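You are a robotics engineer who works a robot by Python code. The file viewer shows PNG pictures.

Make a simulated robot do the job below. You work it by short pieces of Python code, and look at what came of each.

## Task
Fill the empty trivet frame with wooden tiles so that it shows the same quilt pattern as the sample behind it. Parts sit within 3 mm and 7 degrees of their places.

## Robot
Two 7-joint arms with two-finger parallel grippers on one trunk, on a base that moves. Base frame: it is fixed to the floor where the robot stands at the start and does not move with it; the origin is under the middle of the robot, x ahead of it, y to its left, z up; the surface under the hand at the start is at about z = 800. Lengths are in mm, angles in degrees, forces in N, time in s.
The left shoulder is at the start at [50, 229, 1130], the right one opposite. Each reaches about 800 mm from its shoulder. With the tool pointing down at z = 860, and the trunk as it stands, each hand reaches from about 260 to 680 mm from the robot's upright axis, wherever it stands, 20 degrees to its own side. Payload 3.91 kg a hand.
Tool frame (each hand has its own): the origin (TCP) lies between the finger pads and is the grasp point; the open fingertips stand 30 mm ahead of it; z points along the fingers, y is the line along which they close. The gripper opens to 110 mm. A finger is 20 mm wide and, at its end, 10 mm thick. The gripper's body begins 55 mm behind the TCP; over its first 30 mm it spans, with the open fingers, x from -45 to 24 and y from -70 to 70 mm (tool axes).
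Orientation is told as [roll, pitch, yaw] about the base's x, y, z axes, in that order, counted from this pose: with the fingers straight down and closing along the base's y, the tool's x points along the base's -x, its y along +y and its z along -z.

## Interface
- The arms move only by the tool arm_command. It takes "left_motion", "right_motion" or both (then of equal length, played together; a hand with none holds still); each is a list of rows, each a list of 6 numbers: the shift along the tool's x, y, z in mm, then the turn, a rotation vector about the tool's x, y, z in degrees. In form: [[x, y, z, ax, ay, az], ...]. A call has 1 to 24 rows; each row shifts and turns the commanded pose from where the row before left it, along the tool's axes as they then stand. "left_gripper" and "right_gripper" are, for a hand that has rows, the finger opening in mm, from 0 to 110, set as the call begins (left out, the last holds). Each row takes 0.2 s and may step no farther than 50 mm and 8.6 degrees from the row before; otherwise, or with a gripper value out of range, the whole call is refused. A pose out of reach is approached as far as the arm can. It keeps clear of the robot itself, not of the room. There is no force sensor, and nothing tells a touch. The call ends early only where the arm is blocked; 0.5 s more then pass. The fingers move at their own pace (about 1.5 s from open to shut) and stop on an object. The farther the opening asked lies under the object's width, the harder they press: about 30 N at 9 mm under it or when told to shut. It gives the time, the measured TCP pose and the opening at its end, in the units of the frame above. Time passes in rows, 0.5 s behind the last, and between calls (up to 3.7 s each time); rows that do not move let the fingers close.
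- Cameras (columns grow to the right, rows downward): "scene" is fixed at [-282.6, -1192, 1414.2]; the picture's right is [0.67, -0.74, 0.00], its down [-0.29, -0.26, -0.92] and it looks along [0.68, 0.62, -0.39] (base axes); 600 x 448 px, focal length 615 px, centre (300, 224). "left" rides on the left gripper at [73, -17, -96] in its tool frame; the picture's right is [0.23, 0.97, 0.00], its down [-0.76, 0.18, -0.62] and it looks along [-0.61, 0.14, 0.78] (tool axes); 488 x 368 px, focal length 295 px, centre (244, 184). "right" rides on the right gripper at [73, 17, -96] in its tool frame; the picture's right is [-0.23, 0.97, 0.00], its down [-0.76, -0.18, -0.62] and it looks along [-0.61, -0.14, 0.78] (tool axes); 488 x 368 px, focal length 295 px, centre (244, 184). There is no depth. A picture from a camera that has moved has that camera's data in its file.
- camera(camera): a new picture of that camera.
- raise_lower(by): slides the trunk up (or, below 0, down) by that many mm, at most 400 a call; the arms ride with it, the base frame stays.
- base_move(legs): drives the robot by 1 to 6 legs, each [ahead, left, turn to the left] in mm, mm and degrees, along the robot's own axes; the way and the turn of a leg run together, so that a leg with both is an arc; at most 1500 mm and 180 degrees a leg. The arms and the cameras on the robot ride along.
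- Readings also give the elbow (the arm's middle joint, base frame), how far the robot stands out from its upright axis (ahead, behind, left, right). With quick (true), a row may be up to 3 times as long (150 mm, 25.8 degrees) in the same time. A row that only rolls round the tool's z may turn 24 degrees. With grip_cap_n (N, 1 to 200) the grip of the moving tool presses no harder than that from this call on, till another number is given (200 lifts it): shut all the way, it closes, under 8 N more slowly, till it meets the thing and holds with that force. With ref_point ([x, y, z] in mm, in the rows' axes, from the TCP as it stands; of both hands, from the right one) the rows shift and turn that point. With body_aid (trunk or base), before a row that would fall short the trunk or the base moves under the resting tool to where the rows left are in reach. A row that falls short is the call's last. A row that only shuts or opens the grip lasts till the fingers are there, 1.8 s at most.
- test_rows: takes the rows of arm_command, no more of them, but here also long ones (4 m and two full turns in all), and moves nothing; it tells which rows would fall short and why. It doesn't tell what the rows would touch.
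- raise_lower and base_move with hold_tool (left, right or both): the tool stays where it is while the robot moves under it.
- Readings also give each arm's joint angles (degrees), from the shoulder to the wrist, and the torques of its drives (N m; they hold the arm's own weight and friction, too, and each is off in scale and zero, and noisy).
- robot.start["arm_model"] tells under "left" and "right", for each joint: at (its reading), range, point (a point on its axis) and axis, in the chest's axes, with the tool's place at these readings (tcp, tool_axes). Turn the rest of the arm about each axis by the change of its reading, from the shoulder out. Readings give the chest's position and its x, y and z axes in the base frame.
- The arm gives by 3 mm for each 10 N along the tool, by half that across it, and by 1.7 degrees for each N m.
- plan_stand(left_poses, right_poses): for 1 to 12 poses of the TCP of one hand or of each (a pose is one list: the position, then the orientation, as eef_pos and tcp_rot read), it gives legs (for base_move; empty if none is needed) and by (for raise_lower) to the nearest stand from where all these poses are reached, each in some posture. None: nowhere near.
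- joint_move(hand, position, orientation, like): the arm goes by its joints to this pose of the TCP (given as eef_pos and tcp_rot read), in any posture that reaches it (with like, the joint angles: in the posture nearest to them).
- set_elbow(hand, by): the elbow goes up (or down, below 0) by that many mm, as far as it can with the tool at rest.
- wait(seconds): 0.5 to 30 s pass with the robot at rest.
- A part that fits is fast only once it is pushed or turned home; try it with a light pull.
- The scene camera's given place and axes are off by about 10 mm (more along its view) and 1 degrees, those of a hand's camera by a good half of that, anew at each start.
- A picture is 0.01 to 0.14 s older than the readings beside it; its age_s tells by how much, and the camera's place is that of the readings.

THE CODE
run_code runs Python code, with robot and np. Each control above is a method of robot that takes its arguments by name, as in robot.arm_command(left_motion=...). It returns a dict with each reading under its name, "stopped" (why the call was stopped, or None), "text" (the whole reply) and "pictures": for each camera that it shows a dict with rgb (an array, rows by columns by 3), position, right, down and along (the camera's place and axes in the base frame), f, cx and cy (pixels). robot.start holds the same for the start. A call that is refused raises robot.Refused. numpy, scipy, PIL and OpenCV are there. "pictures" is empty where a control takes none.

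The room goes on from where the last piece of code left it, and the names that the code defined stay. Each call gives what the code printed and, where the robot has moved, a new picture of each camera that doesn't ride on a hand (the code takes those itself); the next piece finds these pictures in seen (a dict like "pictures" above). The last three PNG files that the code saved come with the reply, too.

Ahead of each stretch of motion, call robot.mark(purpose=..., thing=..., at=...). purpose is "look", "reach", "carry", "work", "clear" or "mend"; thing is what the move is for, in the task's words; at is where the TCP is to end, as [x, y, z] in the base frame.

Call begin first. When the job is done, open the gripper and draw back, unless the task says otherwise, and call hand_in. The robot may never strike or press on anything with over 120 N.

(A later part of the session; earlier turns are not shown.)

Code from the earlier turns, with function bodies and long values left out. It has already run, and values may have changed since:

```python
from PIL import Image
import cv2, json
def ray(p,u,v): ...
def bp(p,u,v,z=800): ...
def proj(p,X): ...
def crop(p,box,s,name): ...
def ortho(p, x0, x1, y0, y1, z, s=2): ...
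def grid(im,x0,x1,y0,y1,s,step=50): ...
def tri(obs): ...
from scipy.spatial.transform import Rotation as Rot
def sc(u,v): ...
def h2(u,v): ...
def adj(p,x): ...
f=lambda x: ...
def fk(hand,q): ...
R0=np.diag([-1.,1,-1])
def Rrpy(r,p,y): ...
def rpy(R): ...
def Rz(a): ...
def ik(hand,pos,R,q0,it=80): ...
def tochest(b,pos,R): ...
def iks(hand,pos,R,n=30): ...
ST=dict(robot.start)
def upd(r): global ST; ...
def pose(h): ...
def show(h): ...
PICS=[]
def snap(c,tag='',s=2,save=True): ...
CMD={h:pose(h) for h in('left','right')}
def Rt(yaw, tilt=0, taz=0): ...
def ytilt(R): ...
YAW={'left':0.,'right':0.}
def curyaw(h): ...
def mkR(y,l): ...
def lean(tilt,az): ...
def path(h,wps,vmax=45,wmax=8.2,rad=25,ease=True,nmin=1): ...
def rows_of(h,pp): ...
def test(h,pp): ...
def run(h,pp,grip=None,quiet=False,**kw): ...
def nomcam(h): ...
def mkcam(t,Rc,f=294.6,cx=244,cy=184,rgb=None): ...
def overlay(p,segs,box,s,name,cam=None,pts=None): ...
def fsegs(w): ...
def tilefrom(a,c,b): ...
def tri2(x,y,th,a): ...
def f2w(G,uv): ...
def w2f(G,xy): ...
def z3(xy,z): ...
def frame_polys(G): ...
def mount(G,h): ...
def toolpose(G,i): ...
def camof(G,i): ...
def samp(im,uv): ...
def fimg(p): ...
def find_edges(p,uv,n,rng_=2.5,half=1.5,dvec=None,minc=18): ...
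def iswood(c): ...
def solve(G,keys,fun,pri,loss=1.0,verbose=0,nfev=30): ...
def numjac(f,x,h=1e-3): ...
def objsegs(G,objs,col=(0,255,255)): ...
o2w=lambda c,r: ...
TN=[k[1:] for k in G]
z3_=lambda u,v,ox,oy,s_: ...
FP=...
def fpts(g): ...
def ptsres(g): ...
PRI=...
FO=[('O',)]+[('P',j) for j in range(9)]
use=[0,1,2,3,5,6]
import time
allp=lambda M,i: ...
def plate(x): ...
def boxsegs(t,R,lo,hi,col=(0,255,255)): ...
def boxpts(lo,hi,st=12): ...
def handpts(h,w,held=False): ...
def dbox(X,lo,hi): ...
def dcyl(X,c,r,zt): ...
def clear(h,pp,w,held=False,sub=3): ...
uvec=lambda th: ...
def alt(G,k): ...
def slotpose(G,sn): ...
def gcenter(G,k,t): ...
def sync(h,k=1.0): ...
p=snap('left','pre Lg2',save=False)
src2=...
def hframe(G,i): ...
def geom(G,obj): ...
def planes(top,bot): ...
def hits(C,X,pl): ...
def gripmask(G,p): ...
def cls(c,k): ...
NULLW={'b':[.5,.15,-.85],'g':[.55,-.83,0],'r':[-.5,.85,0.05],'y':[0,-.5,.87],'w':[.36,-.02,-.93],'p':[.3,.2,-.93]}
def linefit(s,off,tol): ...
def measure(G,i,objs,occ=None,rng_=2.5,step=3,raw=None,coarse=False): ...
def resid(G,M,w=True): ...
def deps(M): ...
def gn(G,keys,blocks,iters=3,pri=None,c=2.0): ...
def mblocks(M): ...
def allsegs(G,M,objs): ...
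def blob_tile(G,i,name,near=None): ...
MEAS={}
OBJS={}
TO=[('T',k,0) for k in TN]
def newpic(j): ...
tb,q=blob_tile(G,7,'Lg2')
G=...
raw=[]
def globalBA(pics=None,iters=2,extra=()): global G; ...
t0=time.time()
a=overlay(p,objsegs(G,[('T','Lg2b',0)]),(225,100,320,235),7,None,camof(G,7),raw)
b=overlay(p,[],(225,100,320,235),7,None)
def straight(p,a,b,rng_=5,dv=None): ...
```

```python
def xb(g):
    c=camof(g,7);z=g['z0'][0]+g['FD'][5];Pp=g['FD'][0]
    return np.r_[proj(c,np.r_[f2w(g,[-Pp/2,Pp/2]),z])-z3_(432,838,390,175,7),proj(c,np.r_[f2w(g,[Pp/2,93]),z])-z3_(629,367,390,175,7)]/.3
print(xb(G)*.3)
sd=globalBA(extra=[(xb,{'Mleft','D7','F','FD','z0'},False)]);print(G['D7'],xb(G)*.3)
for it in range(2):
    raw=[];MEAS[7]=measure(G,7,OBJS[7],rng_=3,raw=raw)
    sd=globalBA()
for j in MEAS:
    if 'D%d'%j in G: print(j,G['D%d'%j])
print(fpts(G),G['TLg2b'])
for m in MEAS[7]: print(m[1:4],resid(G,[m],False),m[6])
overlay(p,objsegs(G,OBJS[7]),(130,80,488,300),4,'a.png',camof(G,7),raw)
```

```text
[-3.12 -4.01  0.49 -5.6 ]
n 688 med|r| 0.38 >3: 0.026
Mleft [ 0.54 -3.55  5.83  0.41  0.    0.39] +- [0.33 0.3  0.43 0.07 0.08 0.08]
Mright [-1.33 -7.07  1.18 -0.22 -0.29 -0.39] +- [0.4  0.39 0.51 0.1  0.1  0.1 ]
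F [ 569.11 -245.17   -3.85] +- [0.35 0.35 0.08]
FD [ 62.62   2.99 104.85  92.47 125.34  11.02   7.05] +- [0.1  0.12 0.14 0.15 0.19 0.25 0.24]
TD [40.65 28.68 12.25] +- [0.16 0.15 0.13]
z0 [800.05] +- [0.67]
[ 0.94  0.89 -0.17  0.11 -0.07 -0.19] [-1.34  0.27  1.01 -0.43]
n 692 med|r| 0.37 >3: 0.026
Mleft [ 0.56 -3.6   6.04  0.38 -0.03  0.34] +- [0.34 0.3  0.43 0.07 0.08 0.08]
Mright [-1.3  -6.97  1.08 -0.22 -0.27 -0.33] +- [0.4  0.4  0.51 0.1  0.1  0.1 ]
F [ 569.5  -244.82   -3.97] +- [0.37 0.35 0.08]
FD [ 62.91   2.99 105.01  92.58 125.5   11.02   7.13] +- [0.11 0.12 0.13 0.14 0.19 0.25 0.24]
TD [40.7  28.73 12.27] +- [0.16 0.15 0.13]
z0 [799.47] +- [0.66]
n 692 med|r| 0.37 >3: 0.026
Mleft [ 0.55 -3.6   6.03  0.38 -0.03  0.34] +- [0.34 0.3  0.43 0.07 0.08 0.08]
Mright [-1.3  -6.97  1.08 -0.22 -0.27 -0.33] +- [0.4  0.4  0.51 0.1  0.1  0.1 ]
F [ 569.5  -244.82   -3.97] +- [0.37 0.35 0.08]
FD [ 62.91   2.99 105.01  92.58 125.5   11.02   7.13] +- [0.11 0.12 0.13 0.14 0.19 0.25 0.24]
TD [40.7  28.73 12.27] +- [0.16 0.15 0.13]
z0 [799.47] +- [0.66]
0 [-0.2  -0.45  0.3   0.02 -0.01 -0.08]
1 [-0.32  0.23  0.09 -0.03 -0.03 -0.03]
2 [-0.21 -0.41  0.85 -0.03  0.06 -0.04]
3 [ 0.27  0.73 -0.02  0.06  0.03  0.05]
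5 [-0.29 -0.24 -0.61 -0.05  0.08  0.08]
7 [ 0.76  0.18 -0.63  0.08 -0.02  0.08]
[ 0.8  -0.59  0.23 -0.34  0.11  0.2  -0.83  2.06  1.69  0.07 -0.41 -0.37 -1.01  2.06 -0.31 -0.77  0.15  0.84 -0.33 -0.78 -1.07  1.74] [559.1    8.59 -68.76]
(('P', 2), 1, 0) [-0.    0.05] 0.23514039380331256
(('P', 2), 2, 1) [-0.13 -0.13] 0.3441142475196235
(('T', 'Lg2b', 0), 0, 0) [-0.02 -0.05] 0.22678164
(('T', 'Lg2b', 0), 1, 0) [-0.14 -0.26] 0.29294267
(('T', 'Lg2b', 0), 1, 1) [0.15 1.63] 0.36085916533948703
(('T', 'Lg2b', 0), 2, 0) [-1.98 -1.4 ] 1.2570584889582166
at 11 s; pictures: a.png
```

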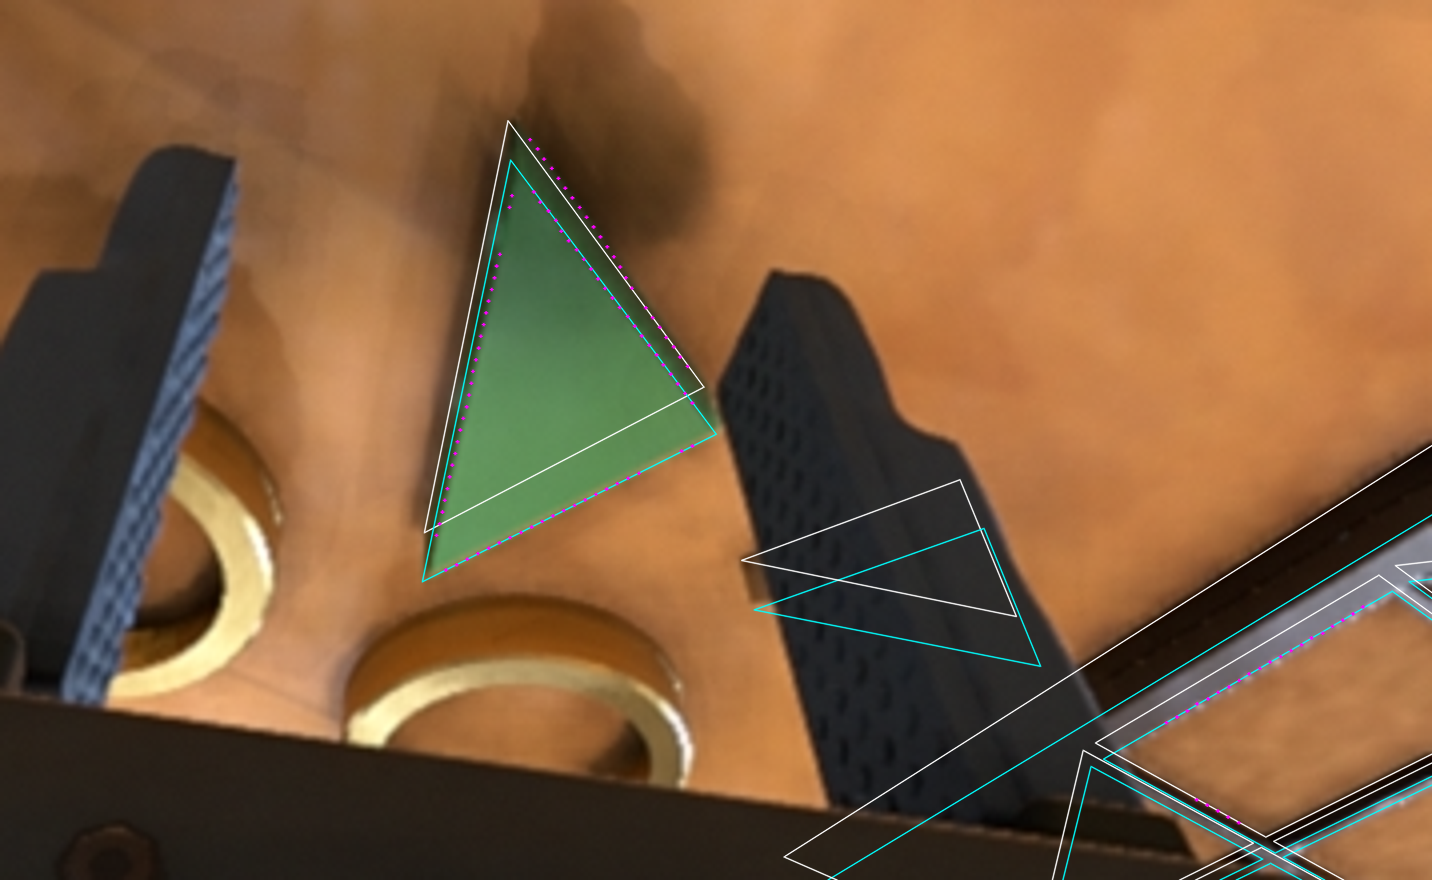

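```python
src2=src2.replace("elif wpx<4: levels=[(0,.45*wpx)] if kc!='w' or wpx>1.5 else [(1,.4*wpx)]","elif wpx<4: levels=[(2,.3)] if (wpx>1.5 and mm0<.75) else [(0,.3+.3*wpx)]")
src2=src2.replace("else: levels=[(0,.15)]+","else: levels=[(2,.2)]+")
src2=src2.replace("            vis=(C-A)@out>0\n","            vis=(C-A)@out>0;mm0=((A+B)/2-C)@cam['along']/cam['f']\n")
src2=src2.replace("Pq=(top,bot)[lv];A,B","Pq=(top,bot)[lv] if lv<2 else inset(top,G['BV'][0]);A,B")
src2=src2.replace("(vis and lv==0 and wpx>=4) else out","(vis and lv==2 and wpx>=4) else out").replace("inner=tile and vis and lv==0 and wpx>=4","inner=lv==2").replace("if inner: ok&=cls(co,kc)|(co.sum(1)<ci.sum(1)*.6)","if inner and wpx>=4: ok&=cls(co,kc)|(co.sum(1)<ci.sum(1)*.6)")
src2=src2.replace("Pq=geo[obj][lv];ab","Pq=geo[obj][lv] if lv<2 else inset(geo[obj][0],G['BV'][0]);ab").replace("        if o[0]=='T': K|=","        if m[3]==2: K.add('BV')\n        if o[0]=='T': K|=")
src2+=r'''
def inset(top,b):
    m=(top[0]+top[2])/2;a=np.linalg.norm(top[1]-m);c=m+(top[1]-m)*.41421;return c+(top-c)*(1-b/(.41421*a))
'''
exec(src2);G['BV']=np.array([.3]);PRI['BV']=(np.array([.3]),np.array([.5]))
for j in MEAS: MEAS[j]=measure(G,j,OBJS[j],rng_=2.5 if j==7 else 1.8,step=2.5)
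sd=globalBA();print(G['BV'],G['TLg2b'])
for m in MEAS[7]: print(m[1:4],resid(G,[m],False),m[6])
def setcmd(h,j):
    CMD[h]=toolpose(G,j);YAW[h]=curyaw(h)[0]
setcmd('left',7)
t=G['TLg2b'];c=gcenter(G,'Lg2b',t);yw=t[2]+270;zg=G['z0'][0]+G['TD'][2]+30-5
pp=path('left',[([c[0],c[1],860],yw),([c[0],c[1],zg],yw)],vmax=20,rad=10)
print(np.array(pp),clear('left',pp,56))
robot.mark(purpose='reach',thing='large green tile',at=[float(c[0]),float(c[1]),float(zg)])
run('left',pp,grip=54)
p=snap('left','at Lg2',save=False);i=len(PICS)-1;newpic(i)
OBJS[i]=FO+[('T','Lg2b',0),('T','sw4',0)]
overlay(p,objsegs(G,OBJS[i]),(130,10,488,300),4,'a.png',camof(G,i))
```

```text
n 686 med|r| 0.35 >3: 0.02
Mleft [ 0.52 -3.6   5.99  0.39 -0.01  0.33] +- [0.34 0.3  0.43 0.07 0.08 0.08]
Mright [-1.36 -7.04  1.1  -0.23 -0.26 -0.35] +- [0.4  0.39 0.51 0.1  0.1  0.1 ]
F [ 569.37 -244.85   -3.97] +- [0.37 0.35 0.08]
FD [ 62.9    2.99 105.    92.53 125.48  10.94   7.02] +- [0.11 0.12 0.13 0.14 0.19 0.25 0.24]
TD [40.92 29.08 12.03] +- [0.21 0.2  0.18]
z0 [799.55] +- [0.66]
[0.39] [559.17   8.43 -69.31]
(('P', 2), 1, 0) [0.02 0.05] 0.22995452250929158
(('P', 2), 2, 1) [-0.11 -0.12] 0.32677816684353306
(('T', 'Lg2b', 0), 0, 0) [ 0.01 -0.32] 0.22078249
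(('T', 'Lg2b', 0), 1, 2) [-0.08 -0.65] 0.32920128
(('T', 'Lg2b', 0), 1, 1) [-0.3   0.69] 0.3566542445575689
(('T', 'Lg2b', 0), 2, 2) [-0.48 -0.57] 0.4167941
[[585.66  15.32 864.05 198.43   0.09  -0.09]
 [576.49   2.93 862.12 199.51   0.05  -0.05]
 [567.86  -8.73 857.75 200.52   0.01  -0.01]
 [566.4  -10.71 842.78 200.69   0.     0.  ]
 [566.4  -10.71 836.57 200.69   0.     0.  ]] {'sample': 156, 'wedge': 233, 'rings': 24, 'lid': 49, 'pot': 67}
left t 12.5 [565.6, -11.3, 837.0] [0.0, -0.2, -159.5] w 53.4 q [90.6, 59.1, -111.2, 106.7, -95.8, 70.2, 68.9] el [366.2, 188.9, 1133.9]
  err [-0.8 -0.6  0.4] [-0.07  0.19 -0.19]
at 12 s; pictures: scene, a.png
```

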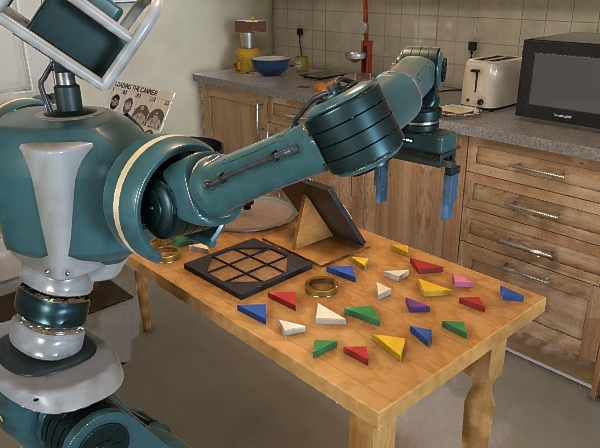

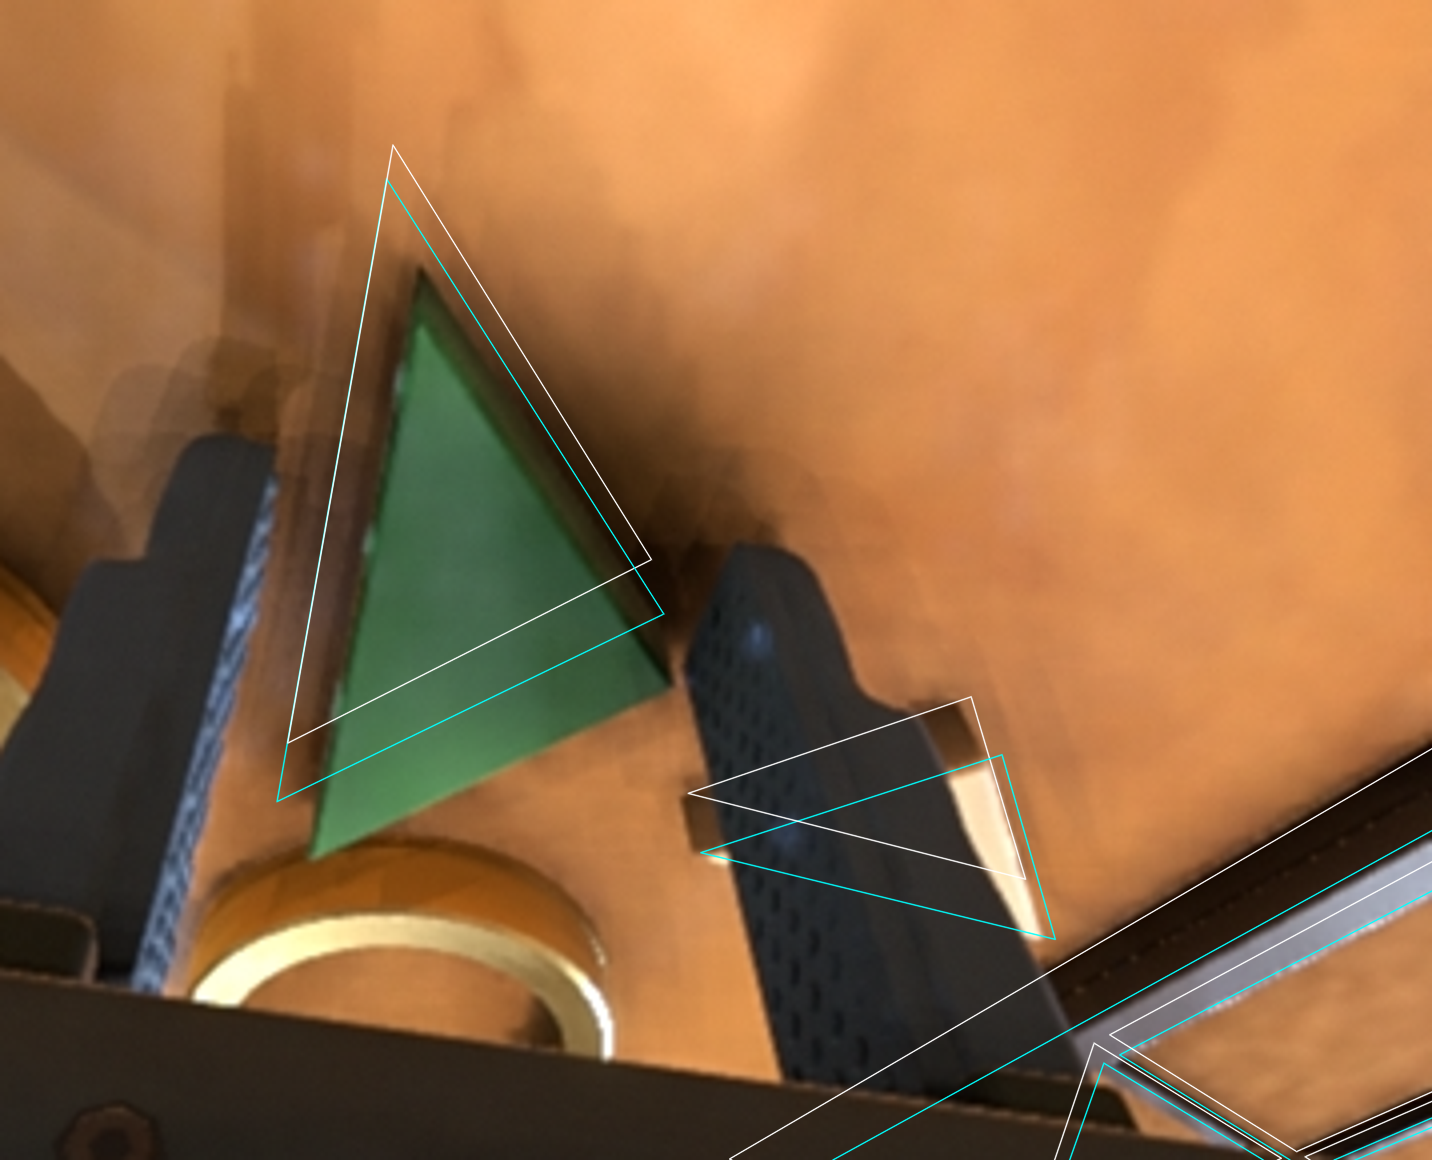

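```python
p2=snap('left','at Lg2 again',save=False);print(np.abs(cv2.GaussianBlur(p2['rgb'].astype(float)-p['rgb'],(0,0),1)).max(),ST.get('taken'));PICS.pop()
MEAS[7]=[m for m in MEAS[7] if m[1][1:2]!=('Lg2b',)];OBJS[7]=FO+[('T','sw4',0)]
G['TLg2c']=G['TLg2b'].copy();tb,q=blob_tile(G,i,'Lg2c');print(tb,q);G['TLg2c']=tb;PRI['TLg2c']=(tb.copy(),np.array([10,10,10.]))
OBJS[i]=FO+[('T','Lg2c',0),('T','sw4',0)]
for rg in(5,3,2):
    Mk=measure(G,i,[('T','Lg2c',0)],rng_=rg);G,_=gn(G,['TLg2c'],mblocks(Mk))
for it in range(2):
    raw=[];MEAS[i]=measure(G,i,OBJS[i],rng_=3,raw=raw);sd=globalBA()
for m in MEAS[i]: print(m[1:4],resid(G,[m],False),round(m[6],2))
def inhand(G,i,k):
    o,R=hframe(G,i);top,bot=geom(G,k if isinstance(k,tuple) else ('T',k,0));q=(top-o)@R;m=(q[0]+q[2])/2;d=q[1]-m
    return np.array([m[0],m[1],np.degrees(np.arctan2(d[1],d[0])),m[2]+30])
print(G['TLg2c'],G['BV'],G['D%d'%i],inhand(G,i,'Lg2c'))
overlay(p,objsegs(G,OBJS[i]),(130,10,488,300),4,'a.png',camof(G,i),raw)
```

```text
4.06683641714163 
[551.17  -0.57 -69.31] 1.3103562805386415
n 690 med|r| 0.34 >3: 0.022
Mleft [ 0.62 -3.61  5.84  0.4  -0.01  0.29] +- [0.34 0.3  0.43 0.07 0.08 0.08]
Mright [-1.27 -7.11  1.   -0.23 -0.27 -0.39] +- [0.4  0.39 0.51 0.1  0.1  0.1 ]
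F [ 569.07 -244.75   -3.92] +- [0.34 0.34 0.08]
FD [ 62.91   2.99 104.99  92.53 125.48  10.99   7.08] +- [0.11 0.12 0.13 0.14 0.18 0.25 0.24]
TD [40.82 28.9  12.18] +- [0.21 0.2  0.18]
z0 [799.65] +- [0.61]
n 690 med|r| 0.35 >3: 0.022
Mleft [ 0.62 -3.61  5.84  0.4  -0.01  0.29] +- [0.34 0.3  0.43 0.07 0.08 0.08]
Mright [-1.27 -7.11  1.   -0.23 -0.27 -0.39] +- [0.4  0.39 0.51 0.1  0.1  0.1 ]
F [ 569.08 -244.76   -3.92] +- [0.34 0.34 0.08]
FD [ 62.91   2.99 104.99  92.53 125.48  11.     7.08] +- [0.11 0.12 0.13 0.14 0.18 0.25 0.24]
TD [40.8  28.9  12.18] +- [0.2  0.2  0.18]
z0 [799.64] +- [0.61]
(('P', 2), 1, 0) [-0.09  0.1 ] 0.27
(('P', 2), 2, 1) [-0.12 -0.15] 0.34
(('T', 'Lg2c', 0), 0, 0) [ 0.02 -0.16] 0.22
(('T', 'Lg2c', 0), 1, 2) [-0.85 -0.01] 0.32
(('T', 'Lg2c', 0), 1, 1) [0.12 0.13] 0.48
(('T', 'Lg2c', 0), 2, 0) [-2.61 -1.47] 0.6
[551.63  -0.24 -67.88] [0.16] [ 0.98 -0.05  0.1   0.04 -0.02  0.07] [ 10.02 -15.64  91.54   4.68]
at 12 s; pictures: a.png
```

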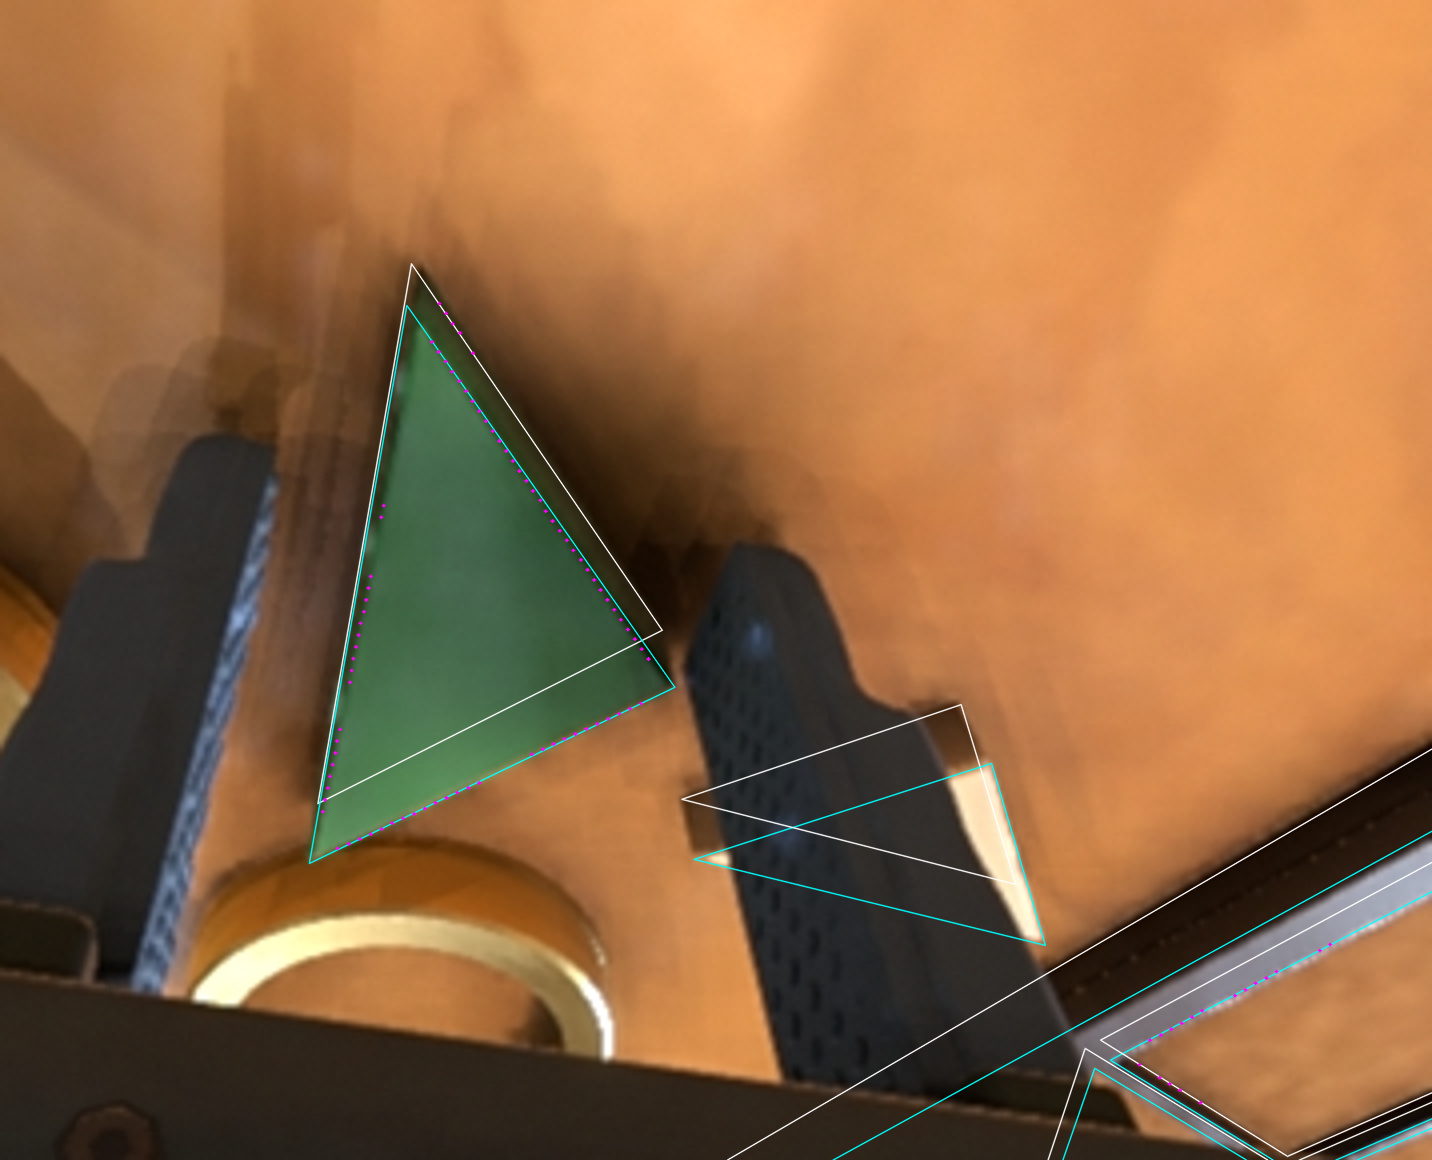

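```python
def zoom(p,box,s,name,gam=.6,segs=(),cam=None,pts=None):
    q=dict(p);q['rgb']=(255*(p['rgb']/255.)**gam).astype(np.uint8);return overlay(q,segs,box,s,name,cam,pts)
zoom(p,(195,65,310,235),8,'a.png')
def profile(G,i,obj,e,f0=.2,f1=.8,lv=0):
    cam=camof(G,i);Pq=geom(G,obj)[lv];a,b=proj(cam,Pq[e]),proj(cam,Pq[(e+1)%3]);t=(b-a)/np.linalg.norm(b-a);n=np.array([-t[1],t[0]])
    if n@(a-proj(cam,Pq.mean(0)))<0:n=-n
    ss=np.arange(-5,10.1,.5);pts=(a+np.linspace(f0,f1,30)[:,None]*(b-a))[None]+ss[:,None,None]*n
    return ss,samp(fimg(PICS[i]),pts).mean(1)
pr_=[profile(G,i,('T','Lg2c',0),e,*ff) for e,ff in((0,(.1,.5)),(1,(.5,.85)),(2,(.5,.9)))]
for j,s_ in enumerate(pr_[0][0]): print(s_,*[np.round(q[1][j]) for q in pr_])
```

```text
-5.0 [ 88. 137.  87.] [ 68. 106.  73.] [ 72. 113.  75.]
-4.5 [ 88. 137.  88.] [ 68. 106.  72.] [ 72. 113.  75.]
-4.0 [ 88. 138.  88.] [ 68. 106.  72.] [ 72. 113.  75.]
-3.5 [ 89. 138.  88.] [ 68. 107.  73.] [ 71. 112.  74.]
-3.0 [ 89. 139.  88.] [ 68. 107.  73.] [ 69. 109.  71.]
-2.5 [ 91. 140.  89.] [ 68. 107.  72.] [ 65. 102.  65.]
-2.0 [ 95. 141.  90.] [ 67. 106.  70.] [59. 92. 56.]
-1.5 [103. 142.  91.] [ 64. 102.  66.] [56. 82. 49.]
-1.0 [111. 140.  90.] [59. 96. 59.] [55. 75. 44.]
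-0.5 [117. 131.  83.] [53. 87. 50.] [59. 70. 42.]
0.0 [118. 115.  69.] [48. 77. 41.] [64. 67. 43.]
0.5 [117.  98.  55.] [44. 69. 33.] [68. 64. 42.]
1.0 [117.  86.  45.] [44. 63. 29.] [68. 58. 38.]
1.5 [121.  81.  40.] [45. 60. 27.] [67. 51. 33.]
2.0 [125.  79.  39.] [48. 59. 27.] [67. 47. 30.]
2.5 [128.  79.  39.] [52. 59. 28.] [68. 46. 28.]
3.0 [129.  79.  38.] [55. 59. 29.] [71. 46. 29.]
3.5 [131.  80.  38.] [55. 57. 29.] [73. 47. 29.]
4.0 [132.  81.  38.] [54. 54. 27.] [75. 49. 30.]
4.5 [133.  81.  38.] [52. 51. 26.] [79. 51. 32.]
5.0 [134.  81.  37.] [51. 49. 24.] [84. 55. 35.]
5.5 [133.  80.  36.] [49. 46. 23.] [88. 59. 38.]
6.0 [132.  79.  35.] [48. 44. 21.] [92. 62. 40.]
6.5 [132.  78.  33.] [48. 42. 20.] [95. 64. 42.]
7.0 [131.  78.  33.] [48. 40. 19.] [98. 66. 43.]
7.5 [131.  78.  32.] [48. 37. 18.] [100.  67.  44.]
8.0 [131.  77.  31.] [48. 35. 16.] [101.  68.  45.]
8.5 [132.  78.  31.] [50. 34. 16.] [103.  69.  46.]
9.0 [133.  78.  30.] [52. 33. 15.] [105.  70.  47.]
9.5 [134.  79.  30.] [53. 33. 16.] [106.  71.  48.]
10.0 [136.  80.  31.] [55. 34. 16.] [108.  73.  49.]
at 12 s; pictures: a.png
```

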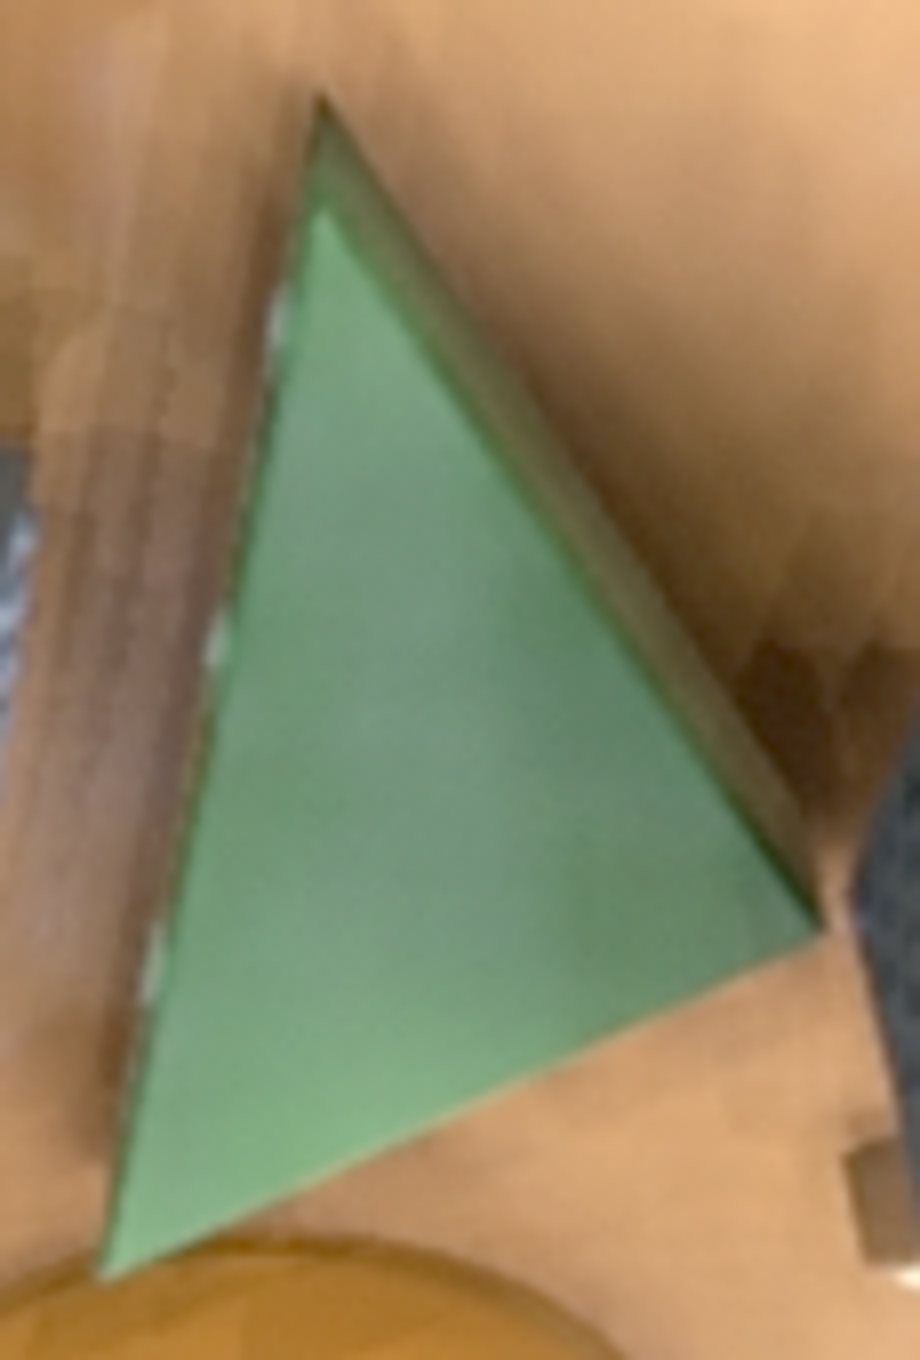

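```python
src2=src2.replace("            if not vis: levels=[(0,0.)]\n","            if tile and mm0<.75 and wpx<(4 if vis else 2): levels=[(2,.6)]\n            elif not vis: levels=[(0,0.)]\n")
src2=src2.replace("else: levels=[(2,.2)]+","else: levels=[(2,.35)]+")
exec(src2);G['BV']=np.array([.55]);PRI['BV']=(np.array([.55]),np.array([.1]))
MEAS[i]=measure(G,i,OBJS[i],rng_=3);sd=globalBA();print(G['BV'],inhand(G,i,'Lg2c'))
for m in MEAS[i]: print(m[1:4],resid(G,[m],False),round(m[6],2))
setcmd('left',i)
t=G['TLg2c'];c=gcenter(G,'Lg2c',t);yw=t[2]+270;zg=G['z0'][0]+G['TD'][2]+30-5
pp=path('left',[([c[0],c[1],zg],yw)],vmax=8)
robot.mark(purpose='reach',thing='large green tile',at=[float(c[0]),float(c[1]),float(zg)])
run('left',pp)
def gripto(h,w,n=1,**kw):
    r=upd(robot.arm_command(**{h+'_motion':[[0.]*6]*n,h+'_gripper':float(w)},**kw));show(h);return r
gripto('left',0,grip_cap_n=10)
p=snap('left','held Lg2',save=False);i=len(PICS)-1;newpic(i)
overlay(p,objsegs(G,[('T','Lg2c',0)]),(130,10,400,260),5,'a.png',camof(G,i))
zoom(p,(165,35,340,235),6,'b.png')
```

```text
n 690 med|r| 0.35 >3: 0.02
Mleft [ 0.61 -3.6   5.83  0.4  -0.    0.29] +- [0.34 0.3  0.43 0.07 0.08 0.08]
Mright [-1.29 -7.1   1.03 -0.23 -0.26 -0.39] +- [0.4  0.39 0.51 0.1  0.1  0.1 ]
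F [ 569.07 -244.76   -3.92] +- [0.34 0.34 0.08]
FD [ 62.91   2.99 105.01  92.52 125.47  10.86   6.97] +- [0.11 0.12 0.13 0.14 0.18 0.25 0.24]
TD [41.09 29.16 11.92] +- [0.18 0.18 0.15]
z0 [799.77] +- [0.61]
[0.48] [  9.96 -15.75  91.59   4.58]
(('P', 2), 1, 0) [-0.09  0.1 ] 0.27
(('P', 2), 2, 1) [-0.11 -0.14] 0.33
(('T', 'Lg2c', 0), 0, 0) [ 0.01 -0.13] 0.22
(('T', 'Lg2c', 0), 1, 2) [-0.61  0.27] 0.47
(('T', 'Lg2c', 0), 1, 1) [-0.08 -0.16] 0.5
(('T', 'Lg2c', 0), 2, 2) [-2.34 -0.91] 0.75
left t 13.3 [559.7, -18.0, 837.0] [0.0, -0.1, -157.8] w 53.4 q [90.4, 59.0, -111.1, 108.6, -96.6, 70.3, 72.9] el [367.6, 183.7, 1128.1]
  err [0.3 1.2 0.3] [-0.04  0.09  0.04]
left t 14.7 [559.6, -18.1, 836.9] [0.0, -0.1, -157.8] w 40.9 q [90.4, 59.0, -111.1, 108.6, -96.6, 70.3, 72.8] el [367.6, 183.7, 1128.1]
at 15 s; pictures: scene, a.png, b.png
```

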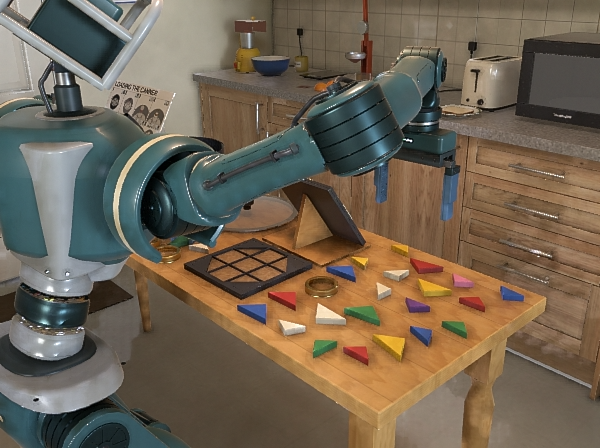

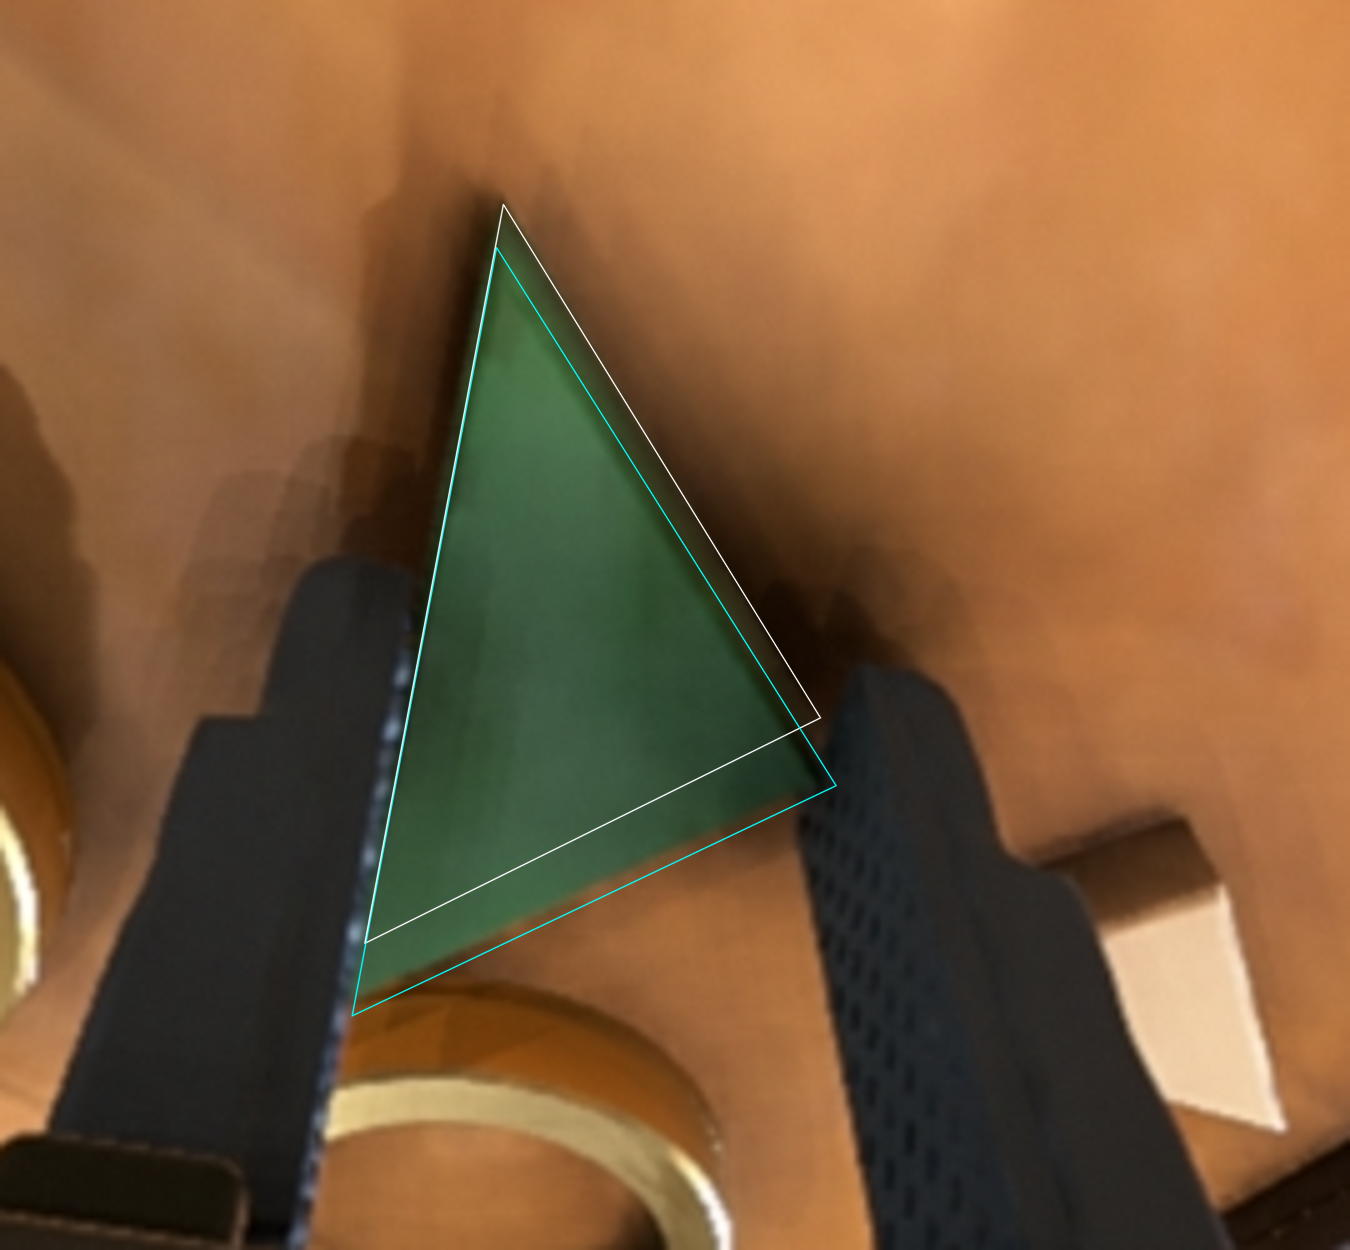

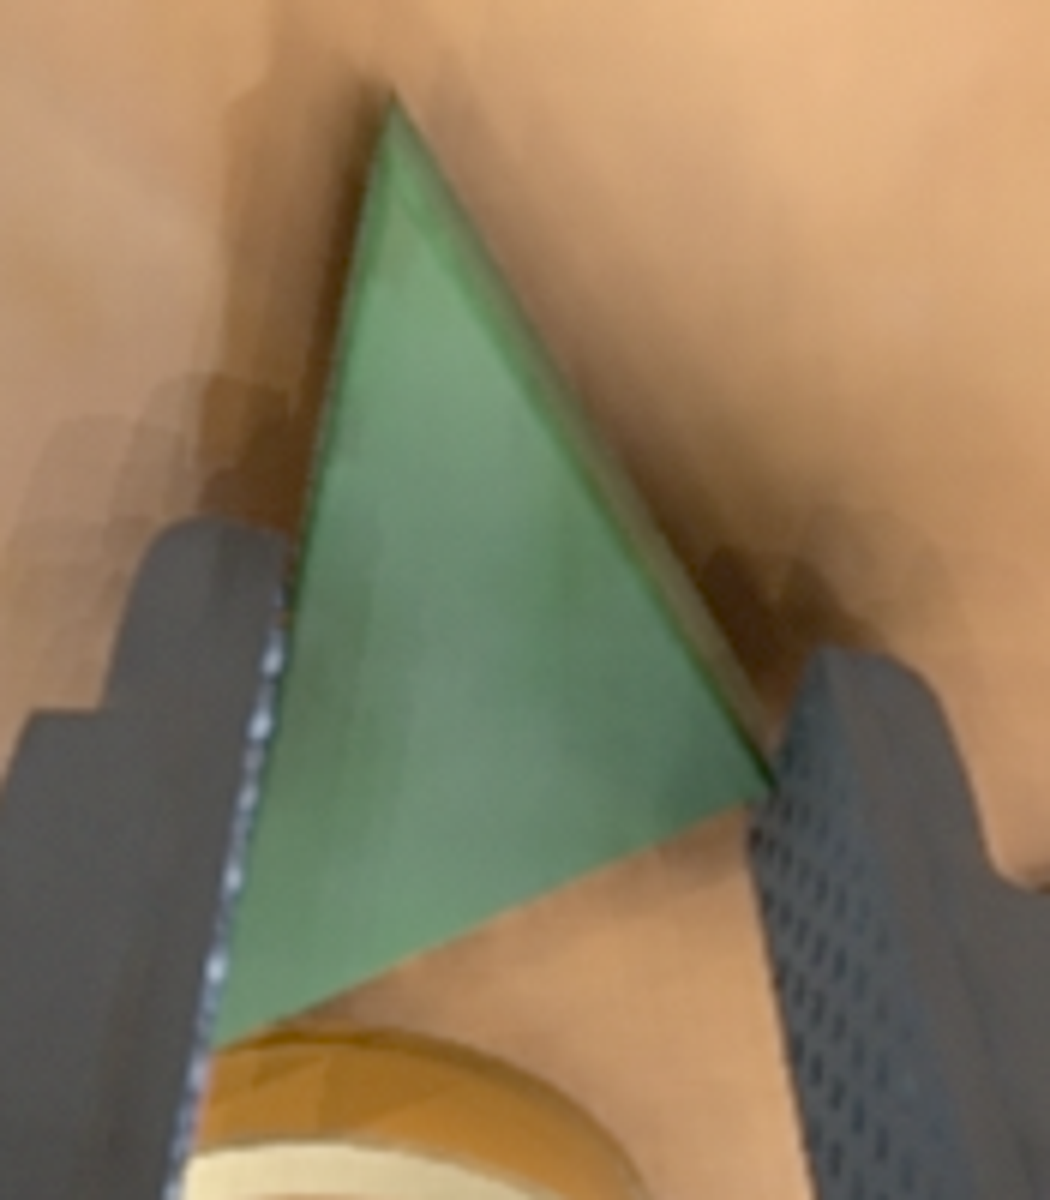

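```python
EXTRA=[]
def start_held(h,i,name,tname):
    global G
    q=inhand(G,i,tname);sg=1 if np.sin(np.radians(q[2]))>0 else -1;a=alt(G,name)
    G['H'+name]=np.array([q[0],-sg*a/2,90.*sg,q[3],0,0]);PRI['H'+name]=(G['H'+name].copy(),np.array([3,.25,.3,3,.5,.5]))
    o=('H',name,i)
    blk=((lambda g:(geom(g,o)[1][:,2]-g['z0'][0])/.25),{'H'+name,'D%d'%i,'z0','TD'},False);EXTRA.append(blk);return o,blk
o,blk=start_held('left',i,'Lg2h','Lg2c');OBJS[i]=FO+[o,('T','sw4',0)]
for rg in(4,2.5):
    raw=[];MEAS[i]=measure(G,i,OBJS[i],rng_=rg,raw=raw);G,_=gn(G,['HLg2h','D%d'%i],mblocks(MEAS[i])+[blk])
print(G['HLg2h'],G['D%d'%i])
for m in MEAS[i]: print(m[1:4],resid(G,[m],False),round(m[6],2))
def hand_for(G,name,tp,zbot,near):
    """TCP position and yaw that put the held tile at pose tp with its bottom at zbot"""
    H=G['H'+name];yw=tp[2]-H[2];yw+=360*np.round((near-yw)/360)
    xy=tp[:2]-(Rz(yw)[:2,:2]@H[:2]);return np.r_[xy,zbot+G['TD'][2]+30-H[3]],yw
zfloor=lambda:G['z0'][0]+G['FD'][6]
setcmd('left',i)
tp=slotpose(G,'cG');pos,yw=hand_for(G,'Lg2h',tp,zfloor()+9,41);p0=CMD['left'][0]
pp=path('left',[([p0[0],p0[1],880],YAW['left']-6),([pos[0]-15,pos[1]+10,875],yw+6),(pos,yw)],rad=35)
print(pos,yw,clear('left',pp,41,True));r=test('left',pp)
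```

```text
[  0.44 -20.71  89.68   3.89   0.01   0.17] [ 0.72 -0.45  0.84  0.03  0.    0.02]
(('P', 2), 1, 0) [0.1  0.08] 0.29
(('P', 2), 2, 1) [0.05 0.07] 0.29
(('P', 3), 0, 0) [ 0.25 -0.09] 0.39
(('H', 'Lg2h', 10), 0, 0) [-0.12 -0.08] 0.22
(('H', 'Lg2h', 10), 1, 2) [-0.65 -0.26] 0.48
(('H', 'Lg2h', 10), 1, 1) [-0.27  0.32] 0.39
(('H', 'Lg2h', 10), 2, 2) [-1.86 -1.58] 0.77
(('T', 'sw4', 0), 0, 0) [-0.03 -0.07] 0.24
(('T', 'sw4', 0), 1, 2) [0.15 0.2 ] 0.55
[ 613.15 -296.19  853.78] 41.396035314738995 {'sample': 33, 'wedge': 56, 'rings': 8, 'lid': 55, 'pot': 116}
21 rows: every row is in reach
at 15 s; pictures: scene
```

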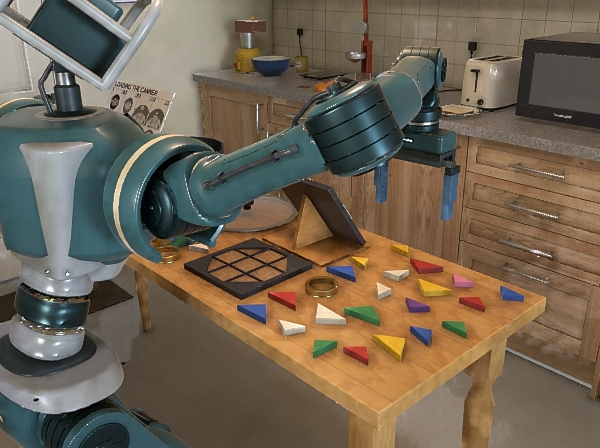

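```python
robot.mark(purpose='carry',thing='large green tile',at=[float(pos[0]),float(pos[1]),844.])
run('left',pp)
p=snap('left','hover Lg2',save=False);i=len(PICS)-1;newpic(i)
OBJS[i]=FO+[('H','Lg2h',i)]
overlay(p,objsegs(G,OBJS[i]),(0,0,488,300),3,'a.png',camof(G,i))
zoom(p,(140,20,380,235),5,'b.png',.8)
```

```text
left t 19.3 [612.0, -296.0, 851.8] [0.1, 0.0, 41.3] w 40.9 q [87.9, 11.2, -103.3, 81.9, -90.1, 76.2, -67.8] el [494.7, -26.3, 1110.5]
  err [-1.2  0.2 -2. ] [ 0.08  0.07 -0.1 ]
at 19 s; pictures: scene, a.png, b.png
```

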